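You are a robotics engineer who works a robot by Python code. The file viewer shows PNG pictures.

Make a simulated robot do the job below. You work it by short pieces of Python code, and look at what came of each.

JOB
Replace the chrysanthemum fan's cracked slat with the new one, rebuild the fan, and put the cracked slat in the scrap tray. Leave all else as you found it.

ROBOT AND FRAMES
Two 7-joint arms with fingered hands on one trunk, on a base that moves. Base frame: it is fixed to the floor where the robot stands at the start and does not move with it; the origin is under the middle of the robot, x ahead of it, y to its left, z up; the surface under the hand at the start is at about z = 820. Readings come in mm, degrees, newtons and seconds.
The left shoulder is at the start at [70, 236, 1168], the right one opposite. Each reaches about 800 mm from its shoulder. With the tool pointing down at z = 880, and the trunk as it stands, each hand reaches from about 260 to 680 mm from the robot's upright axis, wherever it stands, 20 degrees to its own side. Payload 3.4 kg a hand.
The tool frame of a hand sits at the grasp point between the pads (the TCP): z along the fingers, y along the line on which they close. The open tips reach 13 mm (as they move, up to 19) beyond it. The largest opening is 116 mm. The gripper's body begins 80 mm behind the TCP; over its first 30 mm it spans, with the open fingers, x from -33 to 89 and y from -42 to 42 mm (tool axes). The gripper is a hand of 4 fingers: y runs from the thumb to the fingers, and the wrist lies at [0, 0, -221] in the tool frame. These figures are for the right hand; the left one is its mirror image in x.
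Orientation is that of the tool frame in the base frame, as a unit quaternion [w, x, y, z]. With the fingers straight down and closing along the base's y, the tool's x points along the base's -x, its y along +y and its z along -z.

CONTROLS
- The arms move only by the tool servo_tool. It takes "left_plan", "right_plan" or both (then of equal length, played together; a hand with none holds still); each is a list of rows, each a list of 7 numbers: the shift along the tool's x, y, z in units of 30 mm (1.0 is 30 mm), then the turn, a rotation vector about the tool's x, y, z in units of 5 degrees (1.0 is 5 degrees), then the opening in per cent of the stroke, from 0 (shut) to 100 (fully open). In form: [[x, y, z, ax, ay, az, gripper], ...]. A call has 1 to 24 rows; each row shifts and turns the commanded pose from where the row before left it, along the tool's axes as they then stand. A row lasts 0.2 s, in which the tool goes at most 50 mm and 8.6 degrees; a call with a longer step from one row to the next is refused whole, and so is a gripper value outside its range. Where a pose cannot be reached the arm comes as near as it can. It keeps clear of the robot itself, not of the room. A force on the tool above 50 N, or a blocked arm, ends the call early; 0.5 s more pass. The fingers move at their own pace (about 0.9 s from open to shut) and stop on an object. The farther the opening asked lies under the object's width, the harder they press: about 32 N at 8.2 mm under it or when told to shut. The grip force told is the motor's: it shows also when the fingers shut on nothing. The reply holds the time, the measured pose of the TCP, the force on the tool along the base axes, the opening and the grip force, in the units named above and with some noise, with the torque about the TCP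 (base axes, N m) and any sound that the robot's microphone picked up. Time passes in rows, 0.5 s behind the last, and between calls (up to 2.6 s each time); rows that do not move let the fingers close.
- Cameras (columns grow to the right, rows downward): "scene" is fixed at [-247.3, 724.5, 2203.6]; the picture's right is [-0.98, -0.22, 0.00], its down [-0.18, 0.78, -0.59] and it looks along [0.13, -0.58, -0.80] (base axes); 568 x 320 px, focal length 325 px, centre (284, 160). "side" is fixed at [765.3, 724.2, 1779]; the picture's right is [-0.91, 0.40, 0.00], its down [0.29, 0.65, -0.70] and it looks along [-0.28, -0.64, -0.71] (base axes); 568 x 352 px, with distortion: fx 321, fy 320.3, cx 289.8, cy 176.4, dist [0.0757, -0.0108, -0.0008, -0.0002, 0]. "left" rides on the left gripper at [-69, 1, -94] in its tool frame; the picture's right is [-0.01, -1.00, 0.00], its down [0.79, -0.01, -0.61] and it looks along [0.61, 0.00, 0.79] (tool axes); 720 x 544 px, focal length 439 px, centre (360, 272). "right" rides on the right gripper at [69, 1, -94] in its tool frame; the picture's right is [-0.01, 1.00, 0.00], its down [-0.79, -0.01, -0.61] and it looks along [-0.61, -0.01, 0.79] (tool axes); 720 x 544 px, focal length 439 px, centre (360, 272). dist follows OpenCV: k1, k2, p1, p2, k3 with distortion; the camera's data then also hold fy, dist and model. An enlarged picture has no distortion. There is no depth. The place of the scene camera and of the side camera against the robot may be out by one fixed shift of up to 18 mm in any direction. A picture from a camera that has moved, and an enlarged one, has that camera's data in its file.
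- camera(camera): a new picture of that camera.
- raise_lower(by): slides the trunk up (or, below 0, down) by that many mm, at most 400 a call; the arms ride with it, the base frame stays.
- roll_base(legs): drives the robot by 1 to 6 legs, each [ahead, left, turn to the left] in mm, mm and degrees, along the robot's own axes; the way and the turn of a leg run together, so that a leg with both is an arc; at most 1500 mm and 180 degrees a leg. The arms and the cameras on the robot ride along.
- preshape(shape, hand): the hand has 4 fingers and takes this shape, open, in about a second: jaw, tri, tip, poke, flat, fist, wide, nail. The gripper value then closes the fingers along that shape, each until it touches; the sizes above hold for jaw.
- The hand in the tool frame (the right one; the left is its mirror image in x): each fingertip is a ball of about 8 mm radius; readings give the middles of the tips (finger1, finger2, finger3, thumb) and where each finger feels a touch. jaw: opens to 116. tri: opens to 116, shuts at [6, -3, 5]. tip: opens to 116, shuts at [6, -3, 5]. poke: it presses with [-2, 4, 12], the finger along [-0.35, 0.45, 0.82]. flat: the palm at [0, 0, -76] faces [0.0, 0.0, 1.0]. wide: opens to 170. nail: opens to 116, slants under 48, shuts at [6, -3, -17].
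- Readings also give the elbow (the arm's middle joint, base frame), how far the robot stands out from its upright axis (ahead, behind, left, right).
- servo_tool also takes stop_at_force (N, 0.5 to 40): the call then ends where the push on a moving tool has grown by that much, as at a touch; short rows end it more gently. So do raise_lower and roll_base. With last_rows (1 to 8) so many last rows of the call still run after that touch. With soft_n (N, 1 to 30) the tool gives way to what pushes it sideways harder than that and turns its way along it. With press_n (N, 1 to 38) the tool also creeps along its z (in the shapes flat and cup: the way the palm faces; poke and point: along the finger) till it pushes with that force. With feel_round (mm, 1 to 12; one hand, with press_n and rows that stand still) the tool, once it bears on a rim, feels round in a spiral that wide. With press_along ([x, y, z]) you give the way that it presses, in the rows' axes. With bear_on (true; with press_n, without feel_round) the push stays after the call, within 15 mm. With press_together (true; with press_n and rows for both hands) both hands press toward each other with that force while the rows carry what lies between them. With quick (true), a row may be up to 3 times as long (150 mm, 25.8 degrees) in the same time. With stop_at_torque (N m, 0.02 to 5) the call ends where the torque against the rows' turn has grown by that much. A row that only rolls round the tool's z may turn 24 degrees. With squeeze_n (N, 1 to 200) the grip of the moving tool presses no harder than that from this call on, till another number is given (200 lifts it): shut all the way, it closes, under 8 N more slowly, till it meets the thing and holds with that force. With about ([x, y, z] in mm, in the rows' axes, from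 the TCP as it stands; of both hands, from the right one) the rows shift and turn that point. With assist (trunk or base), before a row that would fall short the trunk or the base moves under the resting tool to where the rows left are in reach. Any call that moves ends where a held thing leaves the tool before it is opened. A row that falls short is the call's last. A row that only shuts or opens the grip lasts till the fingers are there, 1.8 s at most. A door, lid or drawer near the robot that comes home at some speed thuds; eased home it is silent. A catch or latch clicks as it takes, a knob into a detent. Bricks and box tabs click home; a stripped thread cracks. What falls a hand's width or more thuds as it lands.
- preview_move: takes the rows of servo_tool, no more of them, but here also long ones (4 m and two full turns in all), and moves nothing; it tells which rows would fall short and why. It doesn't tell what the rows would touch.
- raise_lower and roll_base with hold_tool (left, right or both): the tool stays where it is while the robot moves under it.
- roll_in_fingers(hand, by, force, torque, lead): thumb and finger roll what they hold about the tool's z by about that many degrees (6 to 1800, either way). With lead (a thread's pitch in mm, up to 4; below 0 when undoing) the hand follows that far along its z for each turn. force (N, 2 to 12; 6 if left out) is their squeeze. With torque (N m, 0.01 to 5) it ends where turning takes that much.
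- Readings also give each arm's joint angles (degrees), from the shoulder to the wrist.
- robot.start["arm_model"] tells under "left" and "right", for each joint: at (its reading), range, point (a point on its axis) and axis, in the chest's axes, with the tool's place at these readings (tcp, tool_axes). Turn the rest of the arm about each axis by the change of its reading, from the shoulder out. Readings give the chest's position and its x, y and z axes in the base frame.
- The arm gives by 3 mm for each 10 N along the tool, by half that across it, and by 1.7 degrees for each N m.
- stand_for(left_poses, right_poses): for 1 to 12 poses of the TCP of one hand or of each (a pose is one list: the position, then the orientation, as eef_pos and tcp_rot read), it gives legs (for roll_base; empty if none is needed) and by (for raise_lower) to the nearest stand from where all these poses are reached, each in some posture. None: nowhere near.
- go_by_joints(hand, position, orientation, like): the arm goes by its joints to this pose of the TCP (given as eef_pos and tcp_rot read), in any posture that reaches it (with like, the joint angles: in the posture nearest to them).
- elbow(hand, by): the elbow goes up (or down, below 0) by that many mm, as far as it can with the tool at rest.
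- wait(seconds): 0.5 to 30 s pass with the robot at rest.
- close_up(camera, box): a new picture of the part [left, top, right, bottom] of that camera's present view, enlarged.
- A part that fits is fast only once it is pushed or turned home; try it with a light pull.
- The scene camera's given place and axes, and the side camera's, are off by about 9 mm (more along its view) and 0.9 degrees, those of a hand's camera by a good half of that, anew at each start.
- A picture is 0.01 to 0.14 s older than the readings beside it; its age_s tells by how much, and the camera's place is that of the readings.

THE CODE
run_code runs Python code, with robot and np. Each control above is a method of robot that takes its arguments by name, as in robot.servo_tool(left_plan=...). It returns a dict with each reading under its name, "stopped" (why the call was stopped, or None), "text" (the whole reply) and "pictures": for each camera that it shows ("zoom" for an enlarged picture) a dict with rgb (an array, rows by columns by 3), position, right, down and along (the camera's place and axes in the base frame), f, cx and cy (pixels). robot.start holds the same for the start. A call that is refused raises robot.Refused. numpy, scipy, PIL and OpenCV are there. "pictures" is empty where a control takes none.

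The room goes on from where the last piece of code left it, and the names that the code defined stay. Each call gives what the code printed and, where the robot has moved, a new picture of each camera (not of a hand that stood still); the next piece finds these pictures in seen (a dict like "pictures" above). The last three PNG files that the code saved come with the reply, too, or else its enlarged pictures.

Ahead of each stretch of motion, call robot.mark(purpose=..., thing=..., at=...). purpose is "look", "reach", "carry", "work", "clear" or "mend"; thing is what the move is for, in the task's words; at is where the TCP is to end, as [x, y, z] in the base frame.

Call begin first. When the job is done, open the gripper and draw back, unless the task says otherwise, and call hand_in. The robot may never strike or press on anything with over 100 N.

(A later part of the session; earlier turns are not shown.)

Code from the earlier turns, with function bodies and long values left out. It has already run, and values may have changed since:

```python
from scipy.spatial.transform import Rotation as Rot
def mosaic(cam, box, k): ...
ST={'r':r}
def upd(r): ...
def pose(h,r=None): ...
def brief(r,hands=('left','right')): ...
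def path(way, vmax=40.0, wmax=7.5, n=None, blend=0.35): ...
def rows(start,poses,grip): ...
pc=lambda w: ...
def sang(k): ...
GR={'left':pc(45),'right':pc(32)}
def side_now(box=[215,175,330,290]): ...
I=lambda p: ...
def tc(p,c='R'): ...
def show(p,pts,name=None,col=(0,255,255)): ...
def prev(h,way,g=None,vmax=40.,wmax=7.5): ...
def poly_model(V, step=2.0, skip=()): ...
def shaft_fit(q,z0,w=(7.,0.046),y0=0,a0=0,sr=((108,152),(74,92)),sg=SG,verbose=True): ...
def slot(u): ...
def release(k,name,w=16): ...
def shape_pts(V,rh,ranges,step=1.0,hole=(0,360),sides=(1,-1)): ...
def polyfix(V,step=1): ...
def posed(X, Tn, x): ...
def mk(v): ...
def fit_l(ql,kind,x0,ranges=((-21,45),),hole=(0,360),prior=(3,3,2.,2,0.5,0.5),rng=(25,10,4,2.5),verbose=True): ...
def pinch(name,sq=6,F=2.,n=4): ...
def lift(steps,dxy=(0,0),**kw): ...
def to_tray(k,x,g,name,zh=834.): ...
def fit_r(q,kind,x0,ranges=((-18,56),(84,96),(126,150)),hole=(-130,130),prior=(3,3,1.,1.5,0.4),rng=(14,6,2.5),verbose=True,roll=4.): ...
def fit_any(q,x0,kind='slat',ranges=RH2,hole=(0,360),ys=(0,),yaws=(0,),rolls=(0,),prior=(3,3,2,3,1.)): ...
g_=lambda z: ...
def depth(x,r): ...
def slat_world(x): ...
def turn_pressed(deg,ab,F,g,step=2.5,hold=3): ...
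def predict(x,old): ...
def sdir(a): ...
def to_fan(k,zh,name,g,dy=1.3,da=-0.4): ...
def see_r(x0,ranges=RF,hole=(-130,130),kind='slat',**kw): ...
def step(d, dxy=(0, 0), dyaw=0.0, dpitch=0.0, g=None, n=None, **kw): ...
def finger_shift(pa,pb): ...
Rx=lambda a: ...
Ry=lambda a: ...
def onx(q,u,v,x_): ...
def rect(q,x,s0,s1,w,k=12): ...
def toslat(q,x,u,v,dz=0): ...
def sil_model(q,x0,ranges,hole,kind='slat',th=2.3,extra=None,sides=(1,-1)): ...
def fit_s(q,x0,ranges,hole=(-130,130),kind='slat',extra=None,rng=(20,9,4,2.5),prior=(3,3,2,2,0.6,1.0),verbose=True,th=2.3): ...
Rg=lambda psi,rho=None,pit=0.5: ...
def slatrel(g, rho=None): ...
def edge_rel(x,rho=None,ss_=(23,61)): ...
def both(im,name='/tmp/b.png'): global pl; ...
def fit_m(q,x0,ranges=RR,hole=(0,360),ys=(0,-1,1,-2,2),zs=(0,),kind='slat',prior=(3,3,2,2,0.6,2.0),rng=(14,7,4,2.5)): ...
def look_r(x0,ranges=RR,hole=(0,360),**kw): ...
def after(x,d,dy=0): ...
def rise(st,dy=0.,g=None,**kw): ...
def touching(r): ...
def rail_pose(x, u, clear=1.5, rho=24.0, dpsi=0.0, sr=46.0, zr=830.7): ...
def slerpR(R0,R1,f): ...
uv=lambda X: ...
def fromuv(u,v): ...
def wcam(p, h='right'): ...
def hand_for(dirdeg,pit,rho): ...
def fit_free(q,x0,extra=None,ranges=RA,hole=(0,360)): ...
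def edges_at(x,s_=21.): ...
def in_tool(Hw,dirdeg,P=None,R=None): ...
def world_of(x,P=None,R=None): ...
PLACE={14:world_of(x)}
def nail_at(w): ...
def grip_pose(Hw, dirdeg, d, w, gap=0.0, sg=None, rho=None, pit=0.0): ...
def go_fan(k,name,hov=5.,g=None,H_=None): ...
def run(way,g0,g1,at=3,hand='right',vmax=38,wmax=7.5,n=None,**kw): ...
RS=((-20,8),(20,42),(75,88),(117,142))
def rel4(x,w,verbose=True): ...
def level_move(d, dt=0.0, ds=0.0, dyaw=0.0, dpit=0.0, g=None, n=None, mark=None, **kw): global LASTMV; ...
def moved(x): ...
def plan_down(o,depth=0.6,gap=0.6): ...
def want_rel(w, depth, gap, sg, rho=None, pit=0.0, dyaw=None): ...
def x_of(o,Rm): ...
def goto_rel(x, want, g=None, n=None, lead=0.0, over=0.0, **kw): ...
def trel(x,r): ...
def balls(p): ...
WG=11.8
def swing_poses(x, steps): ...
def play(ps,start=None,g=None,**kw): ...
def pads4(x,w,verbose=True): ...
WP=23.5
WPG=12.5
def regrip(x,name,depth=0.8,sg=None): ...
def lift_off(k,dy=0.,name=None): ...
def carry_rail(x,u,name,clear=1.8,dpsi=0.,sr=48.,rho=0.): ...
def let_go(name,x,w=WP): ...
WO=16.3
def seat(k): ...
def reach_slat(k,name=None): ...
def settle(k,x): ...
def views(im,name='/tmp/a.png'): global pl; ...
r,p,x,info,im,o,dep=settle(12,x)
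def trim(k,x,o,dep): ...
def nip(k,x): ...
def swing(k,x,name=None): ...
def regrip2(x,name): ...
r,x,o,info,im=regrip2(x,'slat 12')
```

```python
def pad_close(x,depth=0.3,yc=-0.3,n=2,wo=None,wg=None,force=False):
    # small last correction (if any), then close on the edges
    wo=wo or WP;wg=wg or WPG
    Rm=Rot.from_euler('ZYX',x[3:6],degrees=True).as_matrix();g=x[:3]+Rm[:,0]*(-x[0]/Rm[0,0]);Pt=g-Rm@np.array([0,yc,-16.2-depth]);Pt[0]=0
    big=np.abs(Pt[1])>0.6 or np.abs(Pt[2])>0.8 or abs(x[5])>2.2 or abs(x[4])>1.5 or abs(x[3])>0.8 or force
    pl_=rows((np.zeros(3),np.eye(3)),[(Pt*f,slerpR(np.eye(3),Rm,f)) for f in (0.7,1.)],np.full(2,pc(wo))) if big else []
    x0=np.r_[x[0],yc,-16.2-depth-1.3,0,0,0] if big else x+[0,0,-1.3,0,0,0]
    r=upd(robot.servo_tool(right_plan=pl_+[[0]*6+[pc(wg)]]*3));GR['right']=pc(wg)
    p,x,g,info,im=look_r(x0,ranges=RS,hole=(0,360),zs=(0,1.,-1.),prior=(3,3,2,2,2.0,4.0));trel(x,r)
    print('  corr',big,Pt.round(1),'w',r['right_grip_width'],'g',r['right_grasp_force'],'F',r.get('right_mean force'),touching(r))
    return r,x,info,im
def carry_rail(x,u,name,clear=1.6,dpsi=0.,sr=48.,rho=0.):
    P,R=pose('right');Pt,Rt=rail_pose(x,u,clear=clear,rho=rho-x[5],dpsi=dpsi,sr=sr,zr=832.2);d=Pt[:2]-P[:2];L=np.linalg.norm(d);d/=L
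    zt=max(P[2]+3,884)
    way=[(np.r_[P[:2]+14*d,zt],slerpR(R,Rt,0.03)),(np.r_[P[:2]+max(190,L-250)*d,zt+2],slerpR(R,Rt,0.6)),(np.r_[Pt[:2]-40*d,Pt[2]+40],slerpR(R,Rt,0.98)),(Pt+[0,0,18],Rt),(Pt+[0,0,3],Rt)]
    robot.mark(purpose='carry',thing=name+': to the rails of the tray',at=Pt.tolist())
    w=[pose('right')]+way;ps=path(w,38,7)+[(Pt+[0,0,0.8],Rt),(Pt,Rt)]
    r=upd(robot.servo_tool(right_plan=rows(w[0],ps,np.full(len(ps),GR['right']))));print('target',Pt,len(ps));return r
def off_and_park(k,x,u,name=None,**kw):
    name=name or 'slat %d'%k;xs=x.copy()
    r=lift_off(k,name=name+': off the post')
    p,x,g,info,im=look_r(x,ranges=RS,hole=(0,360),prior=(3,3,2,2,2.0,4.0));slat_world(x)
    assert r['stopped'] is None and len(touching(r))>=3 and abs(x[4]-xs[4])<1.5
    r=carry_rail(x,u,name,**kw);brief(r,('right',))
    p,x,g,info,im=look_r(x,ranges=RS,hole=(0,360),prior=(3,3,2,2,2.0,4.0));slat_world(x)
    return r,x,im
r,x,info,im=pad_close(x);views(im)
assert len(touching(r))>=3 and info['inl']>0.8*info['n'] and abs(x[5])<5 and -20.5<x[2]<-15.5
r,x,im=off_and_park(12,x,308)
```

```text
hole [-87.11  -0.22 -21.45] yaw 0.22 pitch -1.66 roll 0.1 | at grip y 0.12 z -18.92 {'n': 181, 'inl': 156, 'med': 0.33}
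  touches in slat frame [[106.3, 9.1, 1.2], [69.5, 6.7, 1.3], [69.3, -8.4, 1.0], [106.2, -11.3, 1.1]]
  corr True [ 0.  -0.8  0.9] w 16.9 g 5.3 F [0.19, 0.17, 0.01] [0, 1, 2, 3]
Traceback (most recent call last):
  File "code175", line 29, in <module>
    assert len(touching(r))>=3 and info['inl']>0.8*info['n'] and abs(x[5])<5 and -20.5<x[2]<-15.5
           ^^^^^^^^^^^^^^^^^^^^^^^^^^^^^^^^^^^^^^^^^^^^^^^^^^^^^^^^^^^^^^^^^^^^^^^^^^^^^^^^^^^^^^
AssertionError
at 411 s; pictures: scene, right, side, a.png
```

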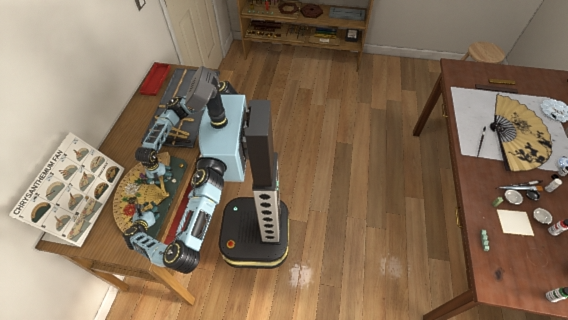

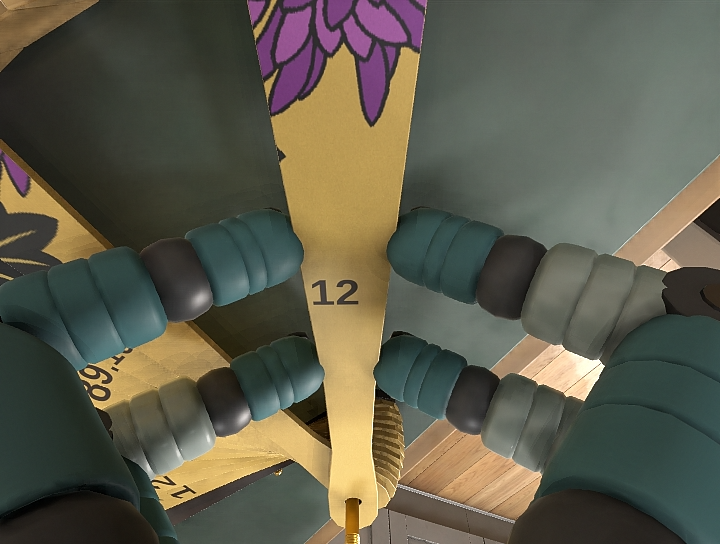

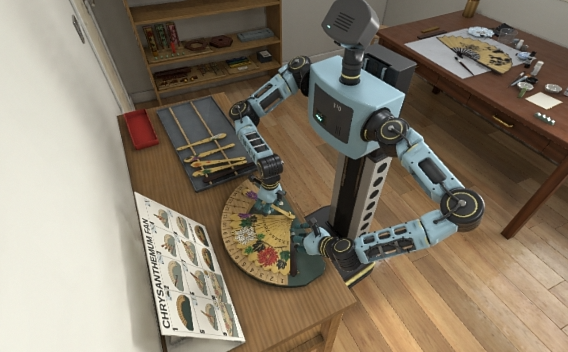

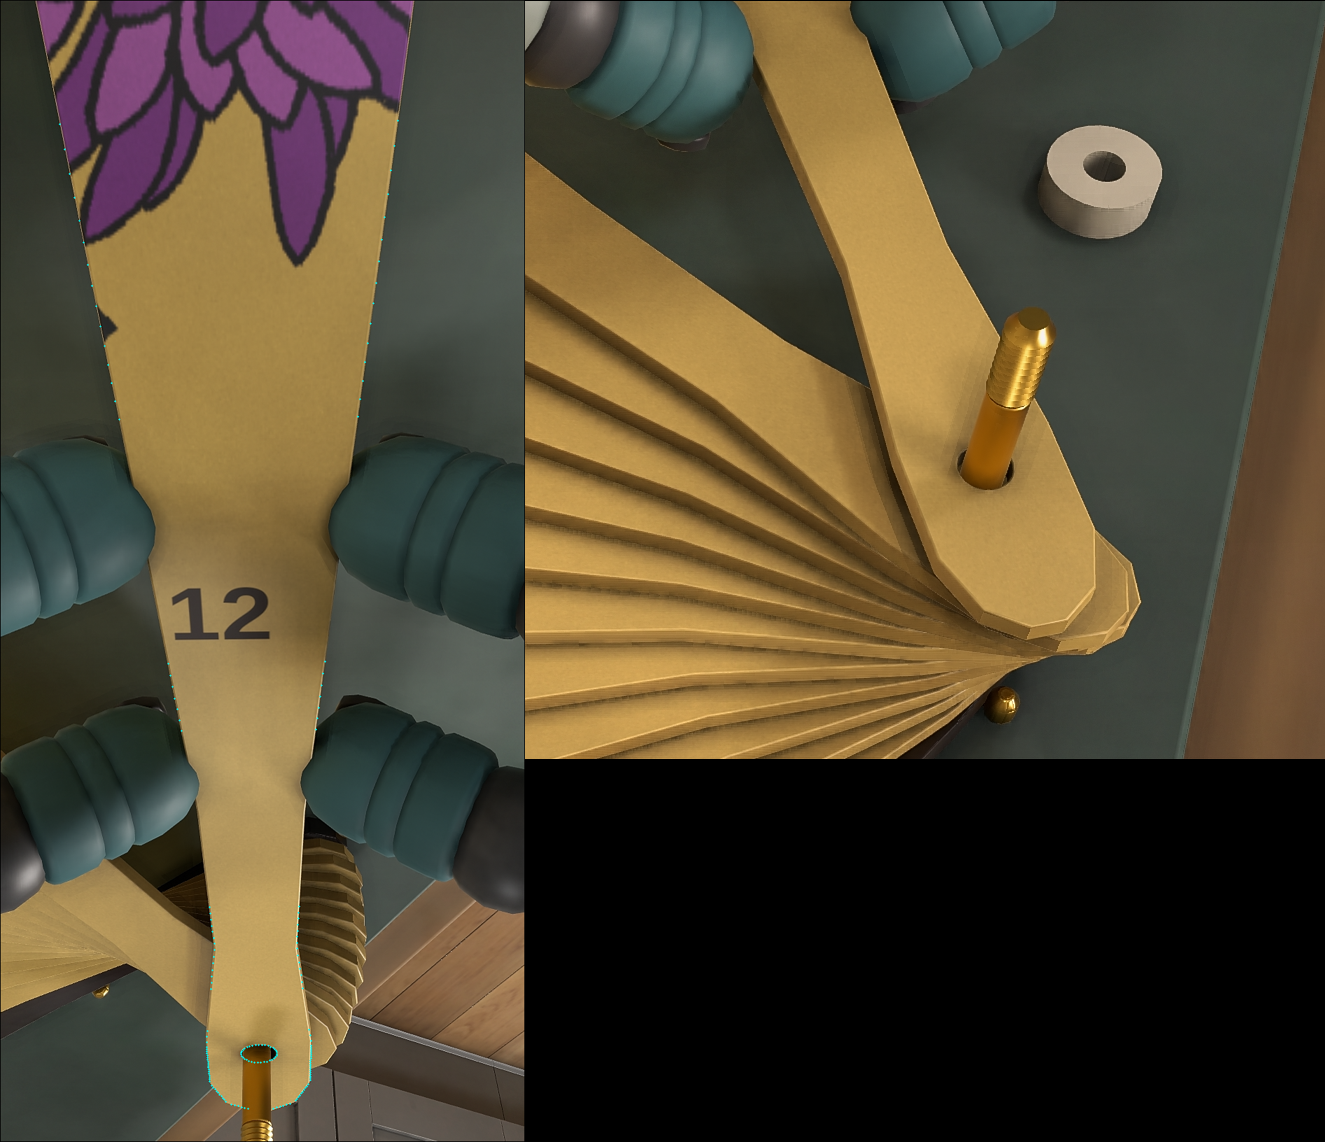

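```python
for u in (406,448):
    Pt,Rt=rail_pose(x,u,clear=1.6,rho=0,sr=48,zr=832.2);P,R=pose('right');print(u,end=' ');prev('right',[(P+[0,0,35],R),(Pt+[0,0,50],Rt),(Pt,Rt)],vmax=48)
r,x,im=off_and_park(12,x,314)
assert r['stopped'] is None and len(touching(r))>=3
r,x,im=let_go('slat 12',x);brief(r,('right',));PLACE[12]=world_of(x);print(PLACE[12],uv(PLACE[12][0]))
```

```text
406 17 every row is in reach
right fingertips at the last pose, as now bent (base frame): [[661.0, -615.0, 835.0], [623.0, -616.0, 835.0], [621.0, -588.0, 835.0], [658.0, -583.0, 835.0]]
448 18 every row is in reach
right fingertips at the last pose, as now bent (base frame): [[665.0, -656.0, 834.0], [627.0, -658.0, 834.0], [624.0, -630.0, 834.0], [662.0, -624.0, 834.0]]
  hole [-87.06  -0.59 -20.96] yaw 0.43 pitch -1.39 roll -0.2 | at grip y 0.07 z -18.84 {'n': 182, 'inl': 165, 'med': 0.33}
  world: hole [466.27 105.2  900.49] dir -57.9 tilt [1.4  0.76]
target [ 632.56 -509.04  817.27] 19
t 417.4 stopped None
  right [ 632.  -508.9  816.4] yaw 5.39 z [0.028, 0.005, -1.0] F [0.4, 0.1, 0.9] T [-0.02, -0.01, -0.01] w 16.3 g 6.3
    tips [[18.8, 15.3, -15.7], [-18.9, 13.9, -19.2], [-19.0, -13.7, -19.0], [19.0, -15.9, -18.0]] q [54.6, 83.1, -74.1, 86.8, -93.2, 69.0, -81.5]
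  | right_touch: [[19.0, 10.4, -18.2], [-18.0, 8.2, -18.6], [-17.4, -7.9, -18.8], [18.8, -10.2, -18.1]]
  | right joints allow a turn about the tool's z of: [250.0, -90.0]
  hole [-86.63  -0.42 -21.69] yaw 0.32 pitch -2.05 roll -0.1 | at grip y 0.07 z -18.58 {'n': 182, 'inl': 178, 'med': 0.29}
  world: hole [ 545.14 -516.73  835.64] dir 5.1 tilt [-0.44 -0.06]
  hole [-86.58  -1.44 -19.91] yaw 0.81 pitch -1.39 roll -0.6 | at grip y -0.23 z -17.80 {'n': 182, 'inl': 178, 'med': 0.29}
  world: hole [ 544.95 -515.93  833.66] dir 4.6 tilt [0.22 0.35]
  inner: left gap 4.83 depth 1.85 | right gap 4.62 depth 2.28   outer: left gap 2.50 depth 0.92 | right gap 1.25 depth 1.35
t 418.7 stopped None
  right [ 631.8 -509.1  816.2] yaw 5.38 z [0.028, 0.007, -1.0] F [-0.2, -0.5, 1.1] T [-0.01, -0.03, 0.02] w 23.1 g 0.1
    tips [[19.3, 20.1, -18.4], [-19.1, 17.5, -18.9], [-18.3, -16.5, -18.8], [18.3, -19.6, -16.9]] q [54.6, 83.1, -74.1, 86.7, -93.1, 68.9, -81.7]
  | left_mean force: [0.21, 0.2, -0.08]
  | right_mean force: [0.41, -0.01, 0.51]
  | right_touch: [-, -, -, [14.6, -18.1, -7.6]]
  | right joints allow a turn about the tool's z of: [250.0, -90.0]
(array([ 544.95, -515.93,  833.66]), np.float64(4.583786038603862)) [312.85 -48.33]
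at 419 s; pictures: scene, right, side, 1632_zoom.png, 1633_zoom.png, 1634_zoom.png
```

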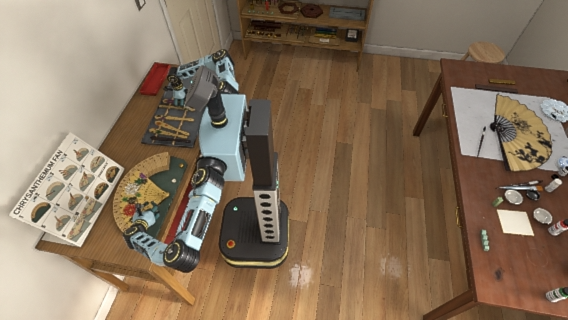

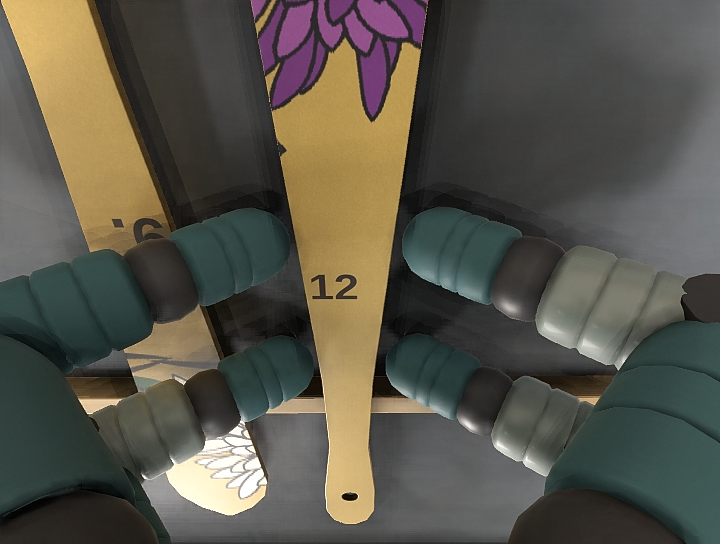

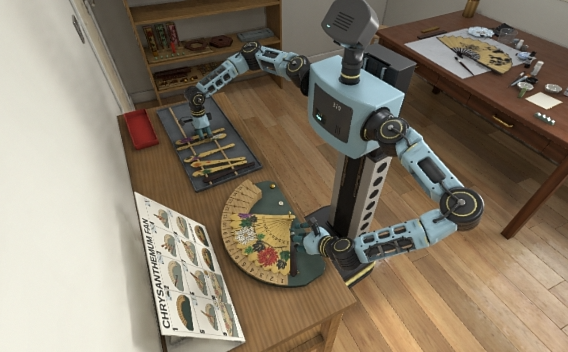

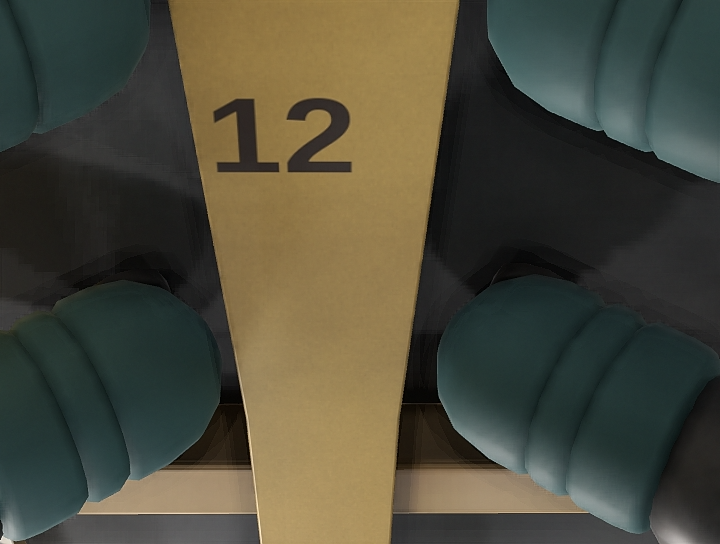

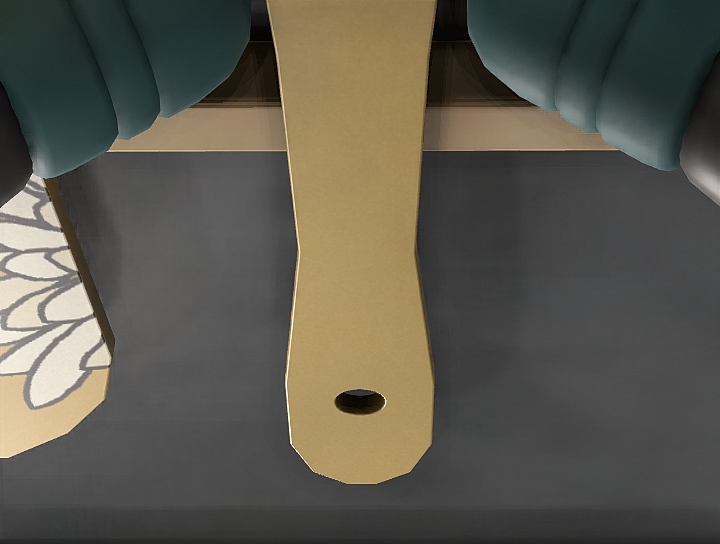

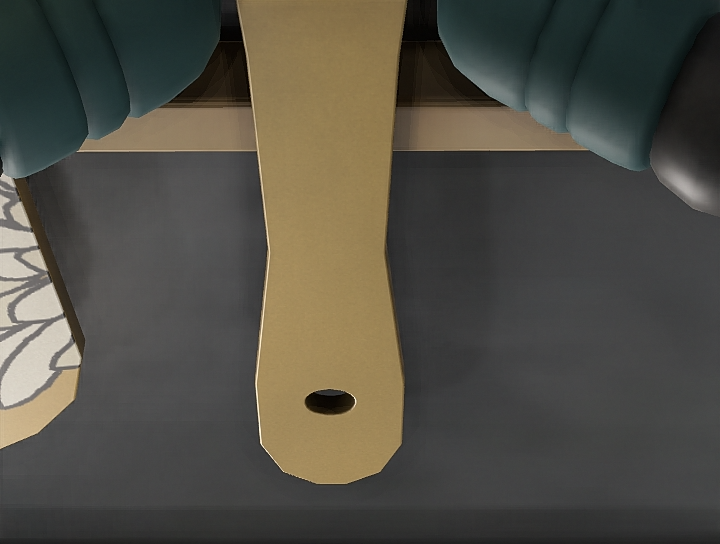

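```python
def reach_slat(k,name=None,hov=7.):
    name=name or 'slat %d'%k
    P,R=pose('right');Hw,dr=seat(k);Pn,Rn=grip_pose(Hw,dr,0.4,WO,gap=0.9,pit=0.2);d=Pn[:2]-P[:2];L=np.linalg.norm(d);d/=L
    way=[(P+[0,0,24],R),(np.r_[P[:2]+(L-260)*d,888],slerpR(R,Rn,0.55)),(np.r_[Pn[:2]-30*d,888],slerpR(R,Rn,0.98)),(Pn+[0,0,hov+14],Rn),(Pn+[0,0,hov+2],Rn)]
    robot.mark(purpose='reach',thing=name,at=Pn.tolist())
    w=[pose('right')]+way;ps=path(w,40,7.5)+[(Pn+[0,0,hov],Rn)];gs=np.array([GR['right']]*4+[pc(WO)]*(len(ps)-4))
    r=upd(robot.servo_tool(right_plan=rows(w[0],ps,gs),squeeze_n=2.5));GR['right']=pc(WO);assert r['stopped'] is None,r['stopped']
    p,x,g,info,im=look_r(in_tool(Hw,dr,Pn+[0,0,hov-1],Rn),ranges=RS,hole=(0,360),zs=(0,1.5,-1.5,3,-3));slat_world(x);rel4(x,WO)
    return r,p,x,info,im
def settle(k,x):
    dep=0.7+0.08*(13-k);want=want_rel(WO,dep,0.9,float(np.clip(-x[0]-1.0,85,90)))
    r=goto_rel(x,want,n=4)
    p,x,g,info,im=look_r(x_of(*want),ranges=RS,hole=(0,360),zs=(0,1.,-1.));o=rel4(x,WO)
    return r,p,x,info,im,o,dep
def trim(k,x,o,dep):
    d=dep-o[:,1].mean();dt=o[:,0].mean()-0.9
    if d<0.5 and d>-0.9 and o[:,0].min()>0.1 and o[1,2]>-0.5: return ST['r'],x,o
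    r=level_move(d,dt=dt if abs(dt)>0.5 else 0,n=1)
    p,x,g,info,im=look_r(moved(x),ranges=RS,hole=(0,360),zs=(0,1.,-1.));return r,x,rel4(x,WO)
def take1(k,name=None):
    r,p,x,info,im=reach_slat(k,name);views(im)
    assert info['inl']>0.8*info['n']
    r,p,x,info,im,o,dep=settle(k,x);views(im)
    assert info['inl']>0.8*info['n']
    r,x,o=trim(k,x,o,dep)
    assert dep-0.7<o[:,1].mean()<dep+1.0 and o[:,0].min()>-0.2
    r,x,o,im=nip(k,x);views(im)
    return r,x,o
r,x,o=take1(11)
```

```text
hole [-85.94  -5.61  -0.39] yaw 4.47 pitch 2.78 roll -17.1 | at grip y 1.08 z -4.56 {'n': 178, 'inl': 130, 'med': 0.64}
  world: hole [463.61 106.2  862.33] dir -23.9 tilt [ 1.3  -1.38]
  inner: nail gap 3.73 depth -7.20 | pad gap 3.85 depth -7.14   outer: nail gap 4.27 depth -6.32 | pad gap -2.36 depth -6.26
Traceback (most recent call last):
  File "code177", line 30, in <module>
    r,x,o=take1(11)
          ~~~~~^^^^
  File "code177", line 23, in take1
    assert info['inl']>0.8*info['n']
           ^^^^^^^^^^^^^^^^^^^^^^^^^
AssertionError
at 423 s; pictures: scene, right, side, a.png
```

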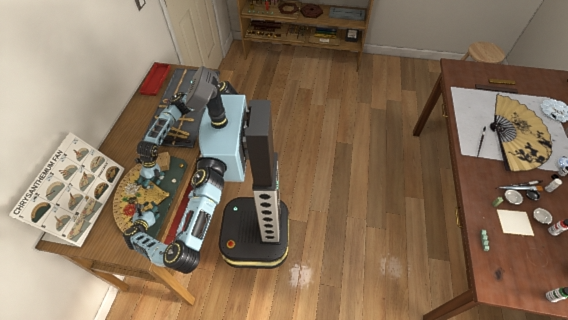

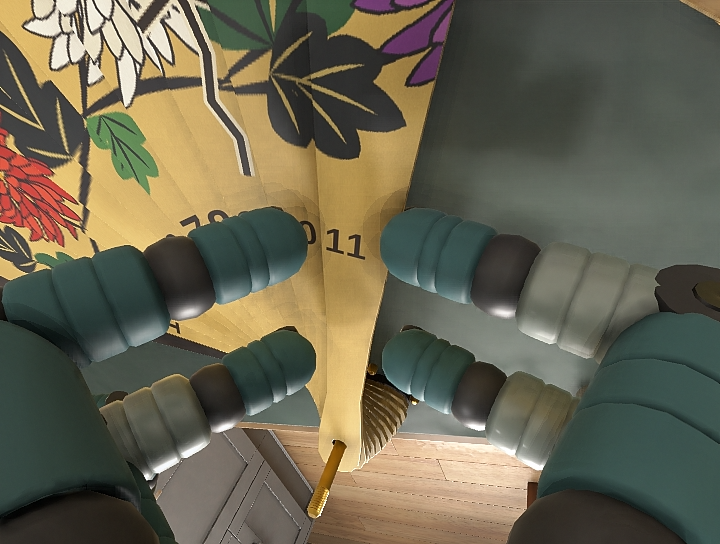

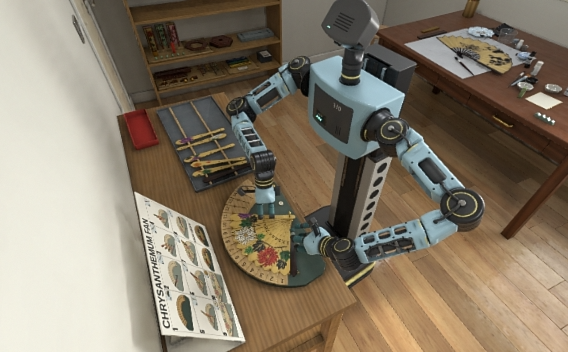

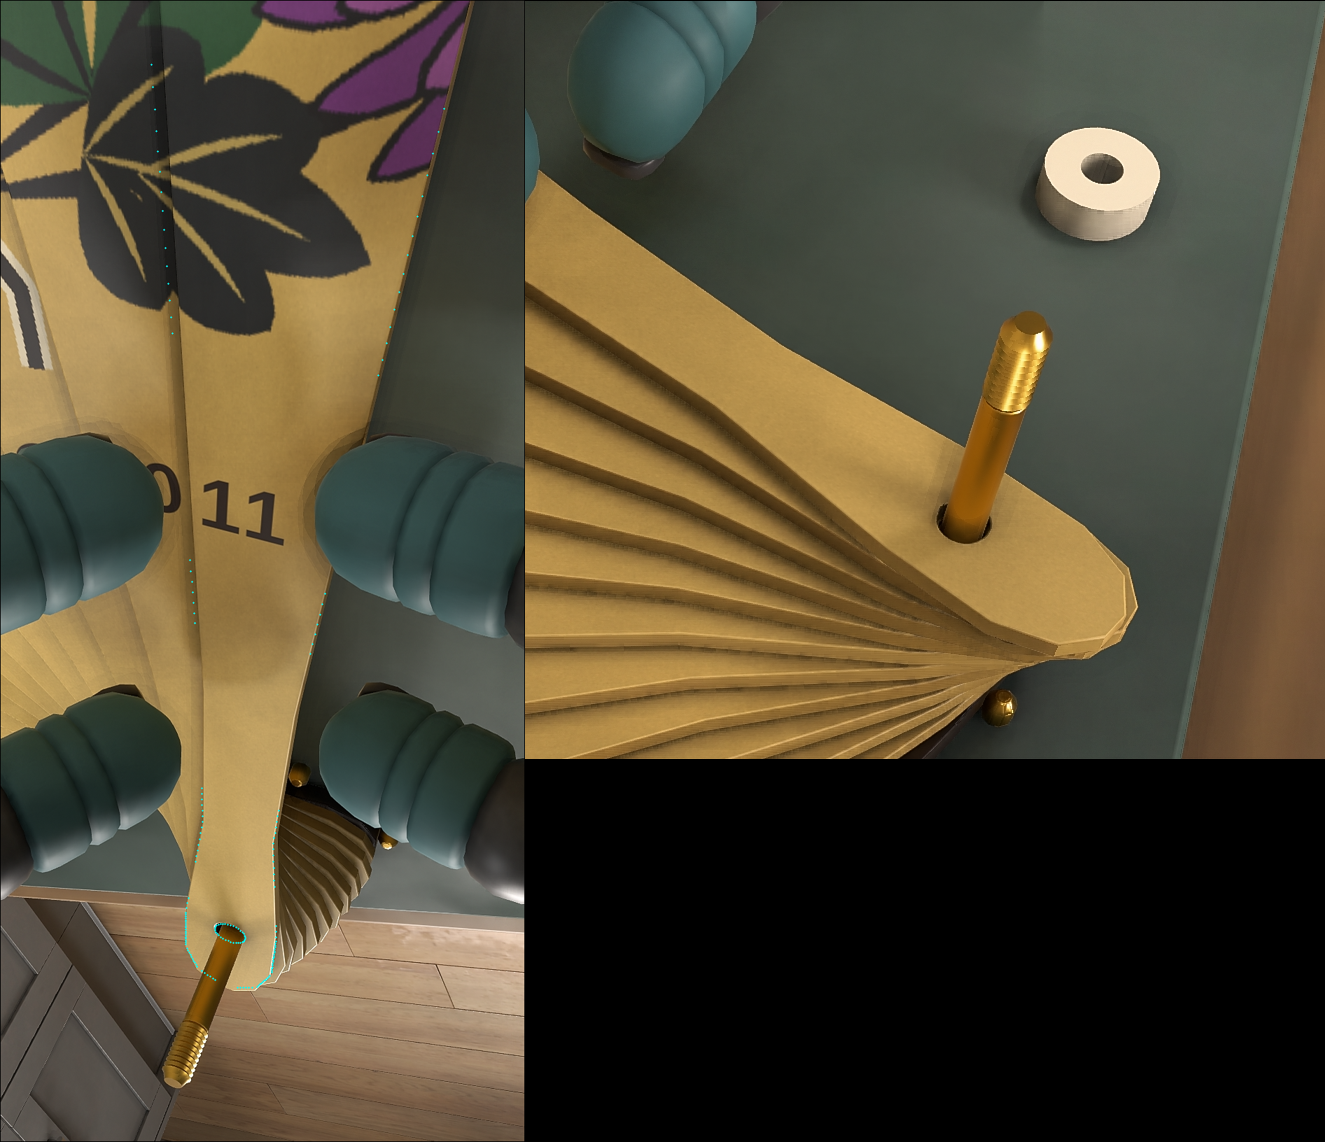

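```python
def fit_seat(q,x0,ranges=RS,verbose=True):
    best=None
    for z_ in (0,1.2,-1.2):
        for y_ in (0,0.6,-0.6):
            o=fit_s(q,np.array(x0)+[0,y_,z_,0,0,0],ranges,hole=(0,360),th=0,verbose=False,prior=(3,3,2,1,0.12,0.5),rng=(7,4,2.5))
            if best is None or (o[2]['inl'],-o[2]['med'])>(best[2]['inl'],-best[2]['med']): best=o
    return fit_s(q,best[0],ranges,hole=(0,360),th=0,rng=(3,2.5),prior=(3,3,2,2,0.3,1.0),verbose=verbose)
def look_seat(x0,wide=False):
    p=mosaic('right',[230,0,480,544],3);q=tc(p)
    x,g,info,pts=fit_m(q,x0,RS,ys=(0,-1.2,1.2,-2.4,2.4,-3.6,3.6) if wide else (0,-1,1),zs=(0,1.5,-1.5) if wide else (0,))
    if info['inl']<0.88*info['n'] or info['med']>0.35:
        x1=x.copy();x1[4:]=x0[4:];x,g,info,pts=fit_seat(q,x1)
    return p,x,g,info,show(q,[pts])
p,x,g,info,im=look_seat(np.array([-86,-5.6,-0.4,4.3,1.35,-18.4]));slat_world(x);rel4(x,WO);im.save('/tmp/a.png')
```

```text
hole [-85.06  -5.61  -0.9 ] yaw 4.75 pitch 1.63 roll -19.0 | at grip y 1.43 z -3.32 {'n': 178, 'inl': 165, 'med': 0.3}
  world: hole [464.39 105.76 862.82] dir -23.8 tilt [0.11 0.52]
  inner: nail gap 3.53 depth -8.45 | pad gap 4.20 depth -7.44   outer: nail gap 4.01 depth -8.45 | pad gap -1.97 depth -7.45
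at 423 s; pictures: a.png
```

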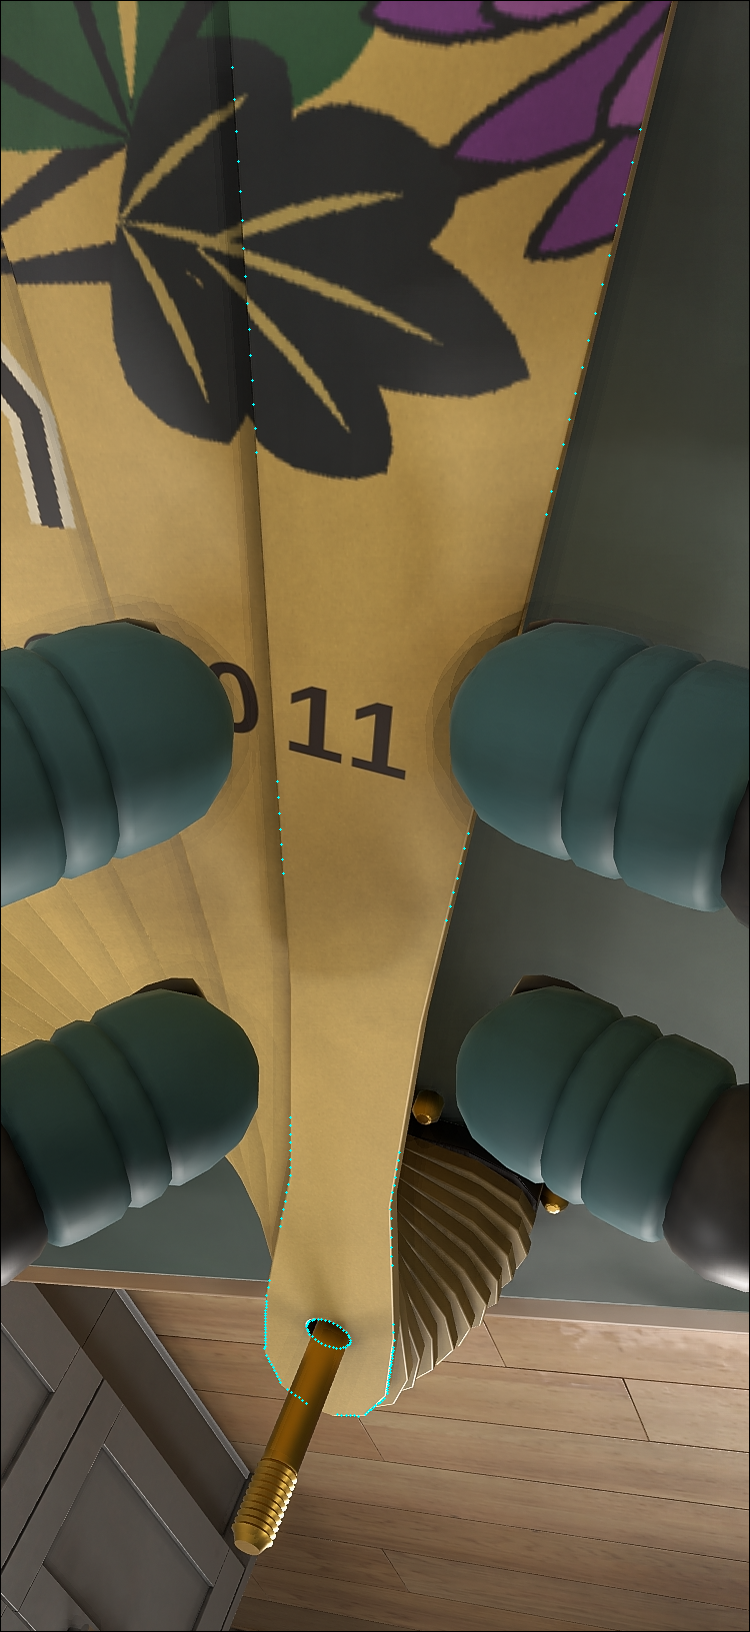

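```python
def settle(k,x,gap=1.0):
    dep=0.7+0.08*(13-k);want=want_rel(WO,dep,gap,float(np.clip(-x[0]-1.0,86,90)))
    r=goto_rel(x,want,n=5 if rel4(x,WO,False)[:,1].mean()<-6 else 4)
    p,x,g,info,im=look_seat(x_of(*want));o=rel4(x,WO)
    return r,p,x,info,im,o,dep
def trim(k,x,o,dep):
    d=dep-o[:,1].mean();dt=o[:,0].mean()-1.0
    if d<0.5 and d>-0.9 and o[:,0].min()>0.3 and o[1,2]>-0.5: return ST['r'],x,o
    r=level_move(d,dt=dt if abs(dt)>0.5 else 0,n=1)
    p,x,g,info,im=look_seat(moved(x));return r,x,rel4(x,WO)
def nip(k,x):
    r=upd(robot.servo_tool(right_plan=[[0]*6+[pc(WG)]]*3));GR['right']=pc(WG)
    p,x,g,info,im=look_seat(x+[0,0.4,-0.6,-0.3,-0.2,-0.5]);o=rel4(x,WG);trel(x,r)
    print('  w',r['right_grip_width'],'g',r['right_grasp_force'],'F',r.get('right_mean force'),r['right_fingertips'])
    return r,x,o,im
def take2(k,x):
    r,p,x,info,im,o,dep=settle(k,x);views(im)
    assert info['inl']>0.8*info['n']
    r,x,o=trim(k,x,o,dep)
    assert dep-0.7<o[:,1].mean()<dep+1.0 and o[:,0].min()>0
    r,x,o,im=nip(k,x);views(im)
    return r,x,o
r,x,o=take2(11,x)
```

```text
move: down 9.21 side [ 1.35  2.73 -0.95] turn [-0.58  0.22  0.69]
  hole [-86.99 -10.92  -9.34] yaw 4.34 pitch 1.10 roll -18.4 | at grip y -4.34 z -11.02 {'n': 177, 'inl': 174, 'med': 0.28}
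  inner: nail gap 0.61 depth 0.93 | pad gap 6.84 depth 1.58   outer: nail gap 0.73 depth 0.72 | pad gap 1.04 depth 1.37
  hole [-87.01 -10.35 -10.01] yaw 4.24 pitch 1.07 roll -18.6 | at grip y -3.92 z -11.64 {'n': 176, 'inl': 172, 'med': 0.29}
  inner: nail gap -0.89 depth 2.08 | pad gap 4.11 depth 1.41   outer: nail gap -0.85 depth 1.85 | pad gap -1.63 depth 1.18
  touches in slat frame [[108.7, 9.7, 0.3], None, [67.2, -7.7, -0.7], [104.1, -9.9, 0.1]]
  w 15.2 g 2.5 F [-0.02, 0.72, 1.3] [[18.8, 14.3, -17.3], [-19.2, 14.0, -19.1], [-18.8, -14.8, -18.2], [19.6, -15.7, -16.8]]
at 425 s; pictures: scene, right, side, a.png
```

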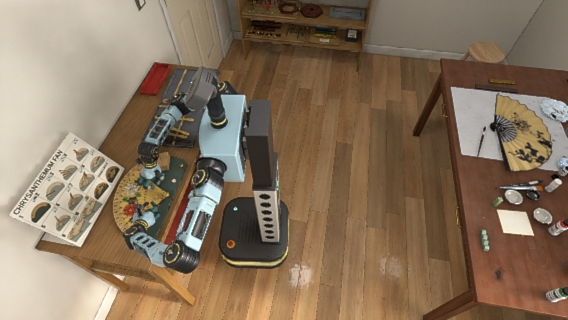

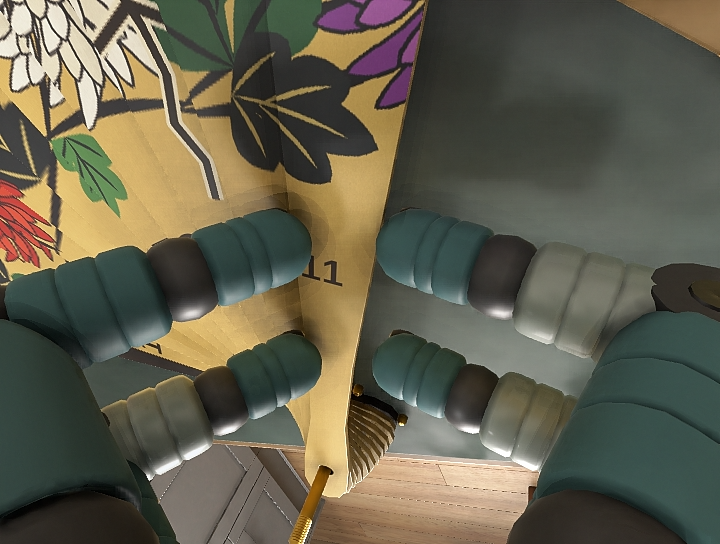

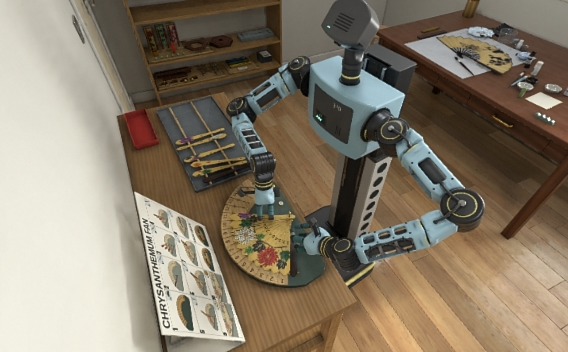

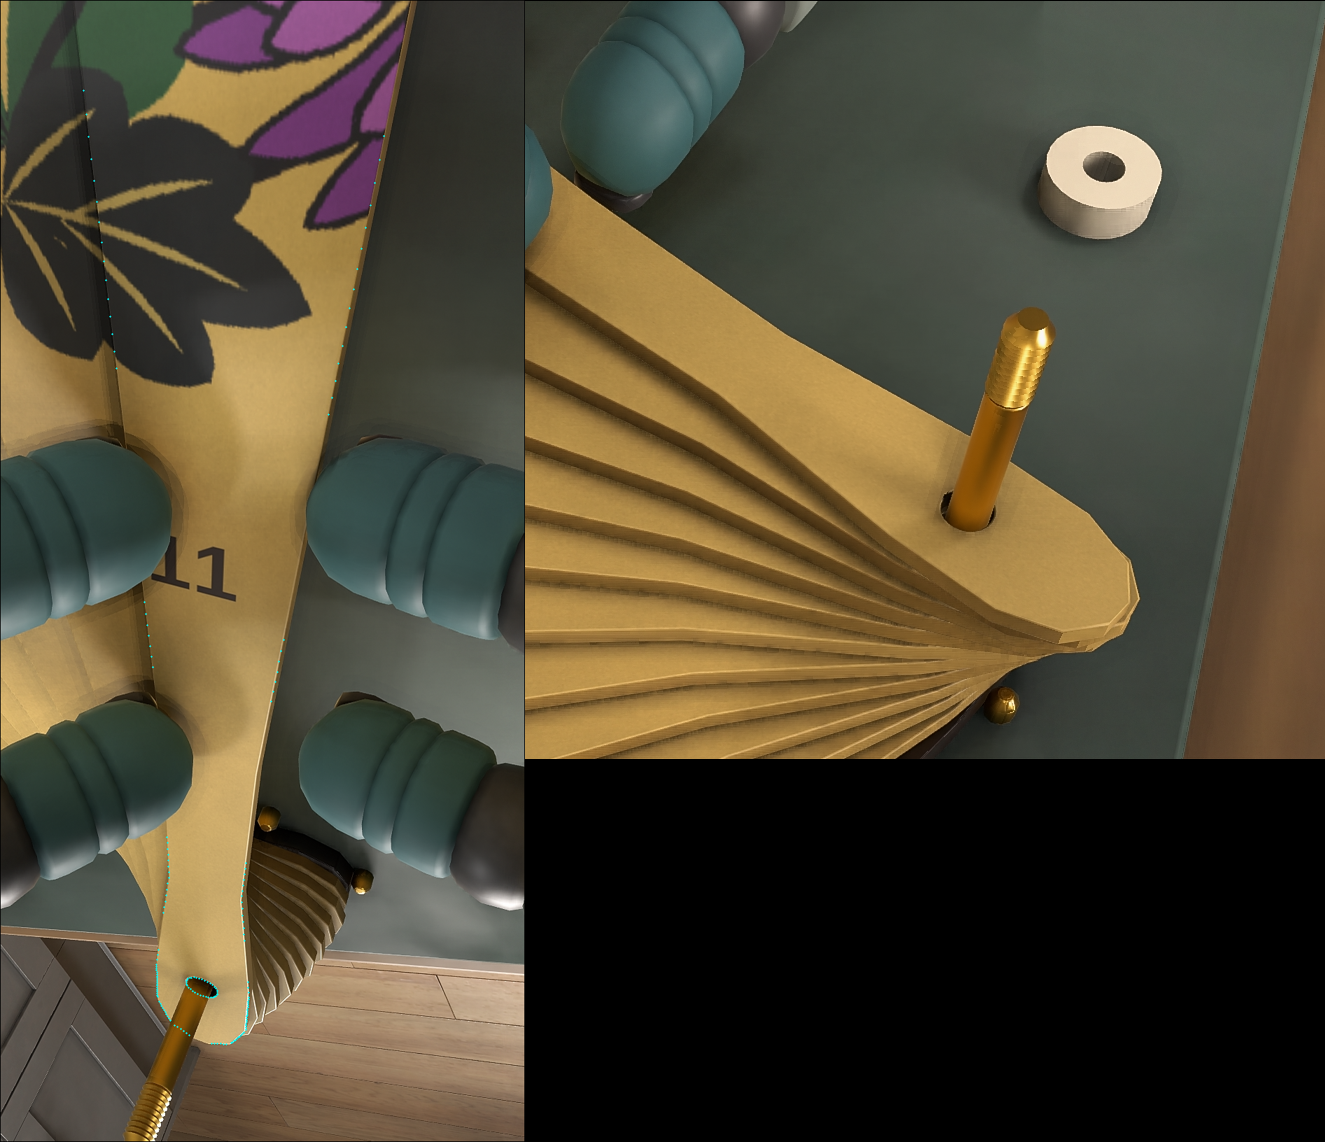

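```python
def flat_x(x):
    P,R=pose('right');up=R.T@np.array([0,0,1.]);Rm=Rot.from_euler('ZYX',x[3:6],degrees=True).as_matrix()
    ey=np.cross(-up,Rm[:,0]);ey/=np.linalg.norm(ey);return x_of(x[:3],np.c_[Rm[:,0],ey,np.cross(Rm[:,0],ey)])
def regrip2(x,name):
    r,x0=regrip(flat_x(x),name,depth=0.2,sg=87.5)
    p,x,g,info,im=look_r(x0,ranges=RS,hole=(0,360),zs=(0,1.,-1.),prior=(3,3,2,2,2.0,3.0));o=pads4(x,WP);slat_world(x)
    return r,x,o,info,im
def take3(k,x,u,name=None,**kw):
    name=name or 'slat %d'%k
    r,x,info,im=swing(k,x,name);views(im)
    Hw,dr=world_of(x)
    assert info['inl']>0.75*info['n'] and abs(dr-(sang(k+3)+0.6))<1.6 and (r['stopped'] is None or 'row 14' in r['stopped'] or 'row 13' in r['stopped'])
    r,x,o,info,im=regrip2(x,name);views(im)
    assert info['inl']>0.8*info['n'] and np.abs(o[:,[1,3]]).max()<3.5
    r,x,info,im=pad_close(x);views(im)
    assert len(touching(r))>=3 and info['inl']>0.78*info['n'] and abs(x[5])<6 and -20.8<x[2]+x[0]*np.tan(np.radians(x[4]))<-15.5
    r,x,im=off_and_park(k,x,u,name,**kw)
    assert r['stopped'] is None and len(touching(r))>=3
    r,x,im=let_go(name,x);brief(r,('right',));PLACE[k]=world_of(x);print(PLACE[k],uv(PLACE[k][0]));views(im)
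    return r,x
r,x=take3(11,x,359,clear=2.2)
```

```text
swing: stopped in row 5 (right hand): the held thing left the tool; the commanded pose is now the measured one [] [0.0, -0.2, 1.4]
  hole [-79.46  -9.72 -11.63] yaw 4.78 pitch -0.57 roll -24.3 | at grip y -3.10 z -10.84 {'n': 139, 'inl': 98, 'med': 0.49}
  inner: nail gap 0.33 depth 0.91 | pad gap 3.96 depth 2.79   outer: nail gap 0.22 depth -0.75 | pad gap -1.62 depth 1.14
  world: hole [469.94 100.88 867.24] dir -24.4 tilt [2.85 6.32]
Traceback (most recent call last):
  File "code180", line 22, in <module>
    r,x=take3(11,x,359,clear=2.2)
        ~~~~~^^^^^^^^^^^^^^^^^^^^
  File "code180", line 13, in take3
    assert info['inl']>0.75*info['n'] and abs(dr-(sang(k+3)+0.6))<1.6 and (r['stopped'] is None or 'row 14' in r['stopped'] or 'row 13' in r['stopped'])
           ^^^^^^^^^^^^^^^^^^^^^^^^^^^^^^^^^^^^^^^^^^^^^^^^^^^^^^^^^^^^^^^^^^^^^^^^^^^^^^^^^^^^^^^^^^^^^^^^^^^^^^^^^^^^^^^^^^^^^^^^^^^^^^^^^^^^^^^^^^^^^
AssertionError
at 427 s; pictures: scene, right, side, a.png
```

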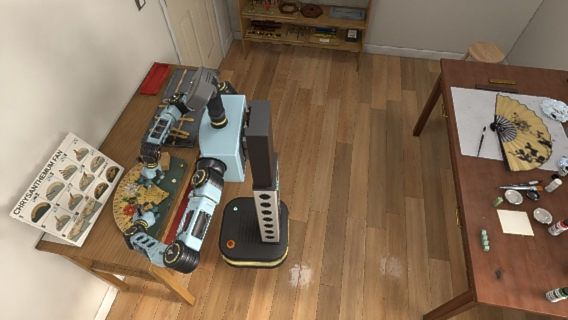

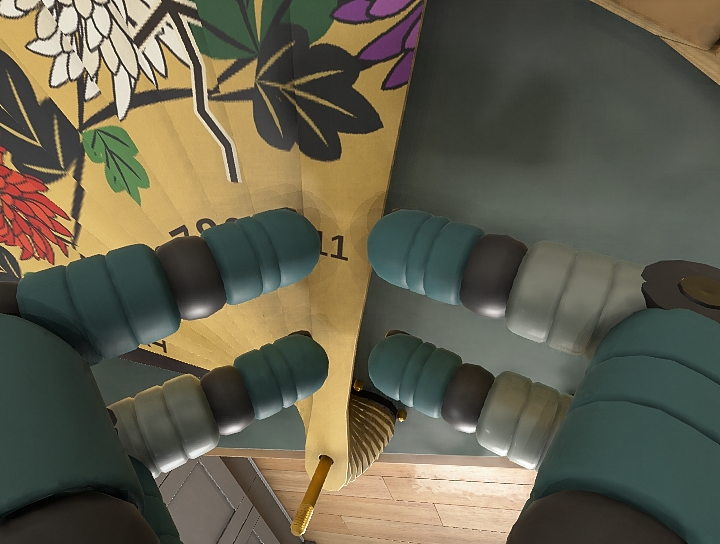

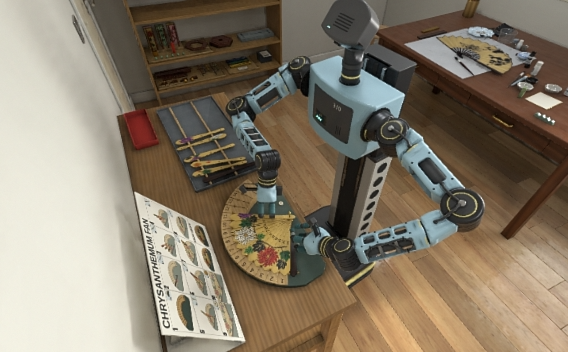

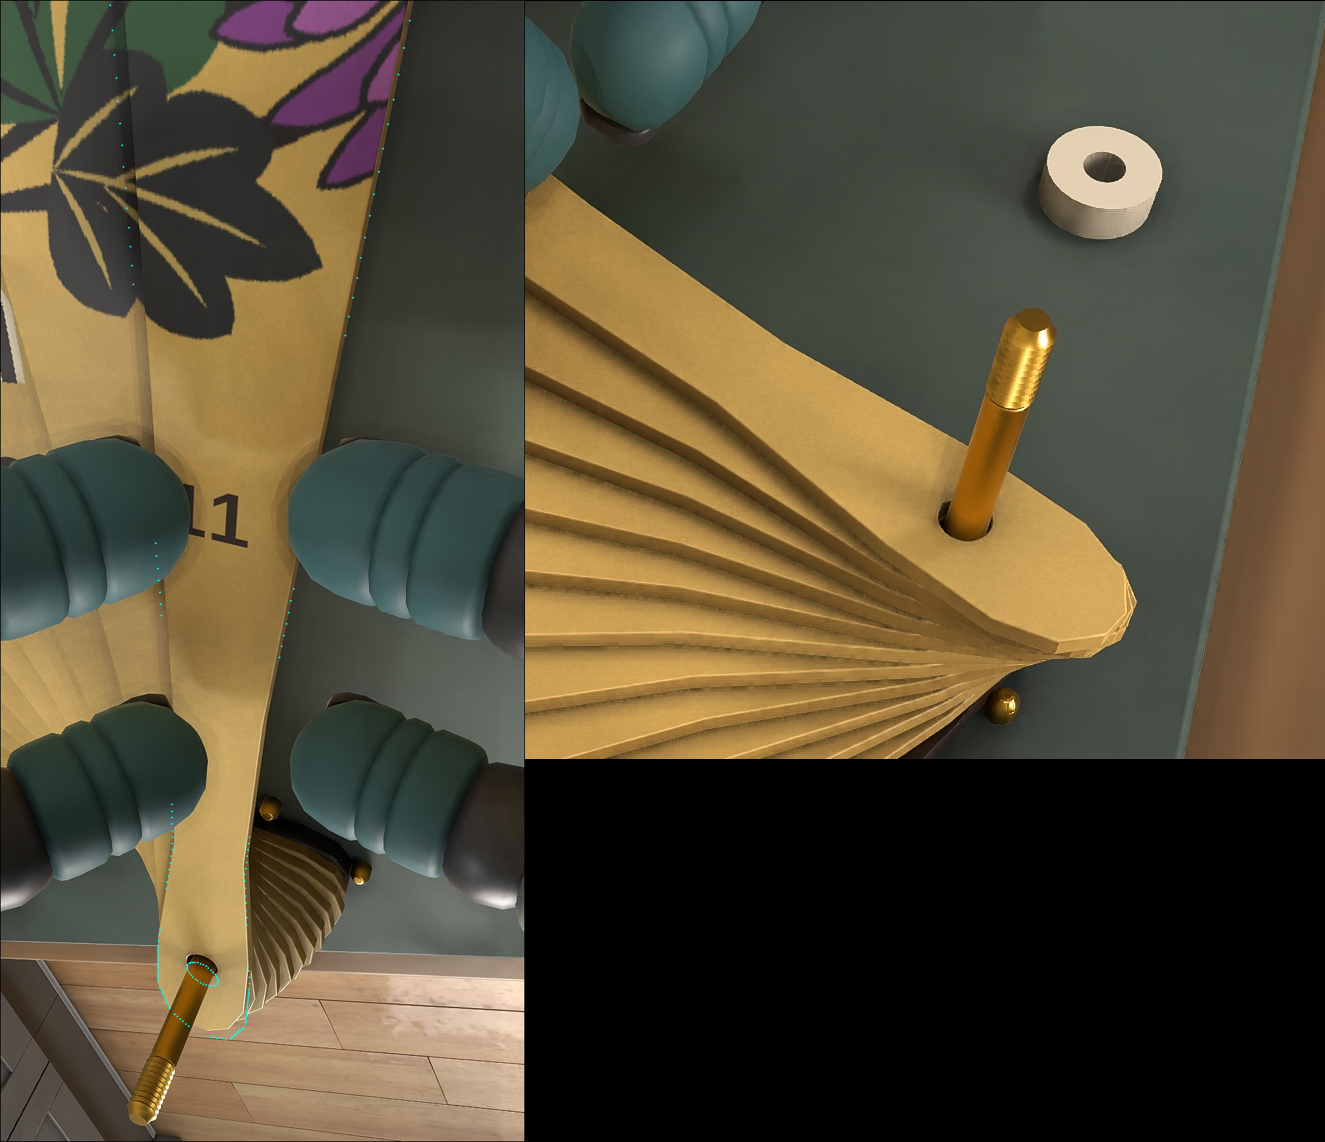

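```python
print(pose('right'))
```

```text
(array([543.5,  68. , 860. ]), array([[ 0.94, -0.3 ,  0.18],
       [-0.34, -0.9 ,  0.26],
       [ 0.08, -0.3 , -0.95]]))
at 427 s; pictures: none, as the robot has not moved
```

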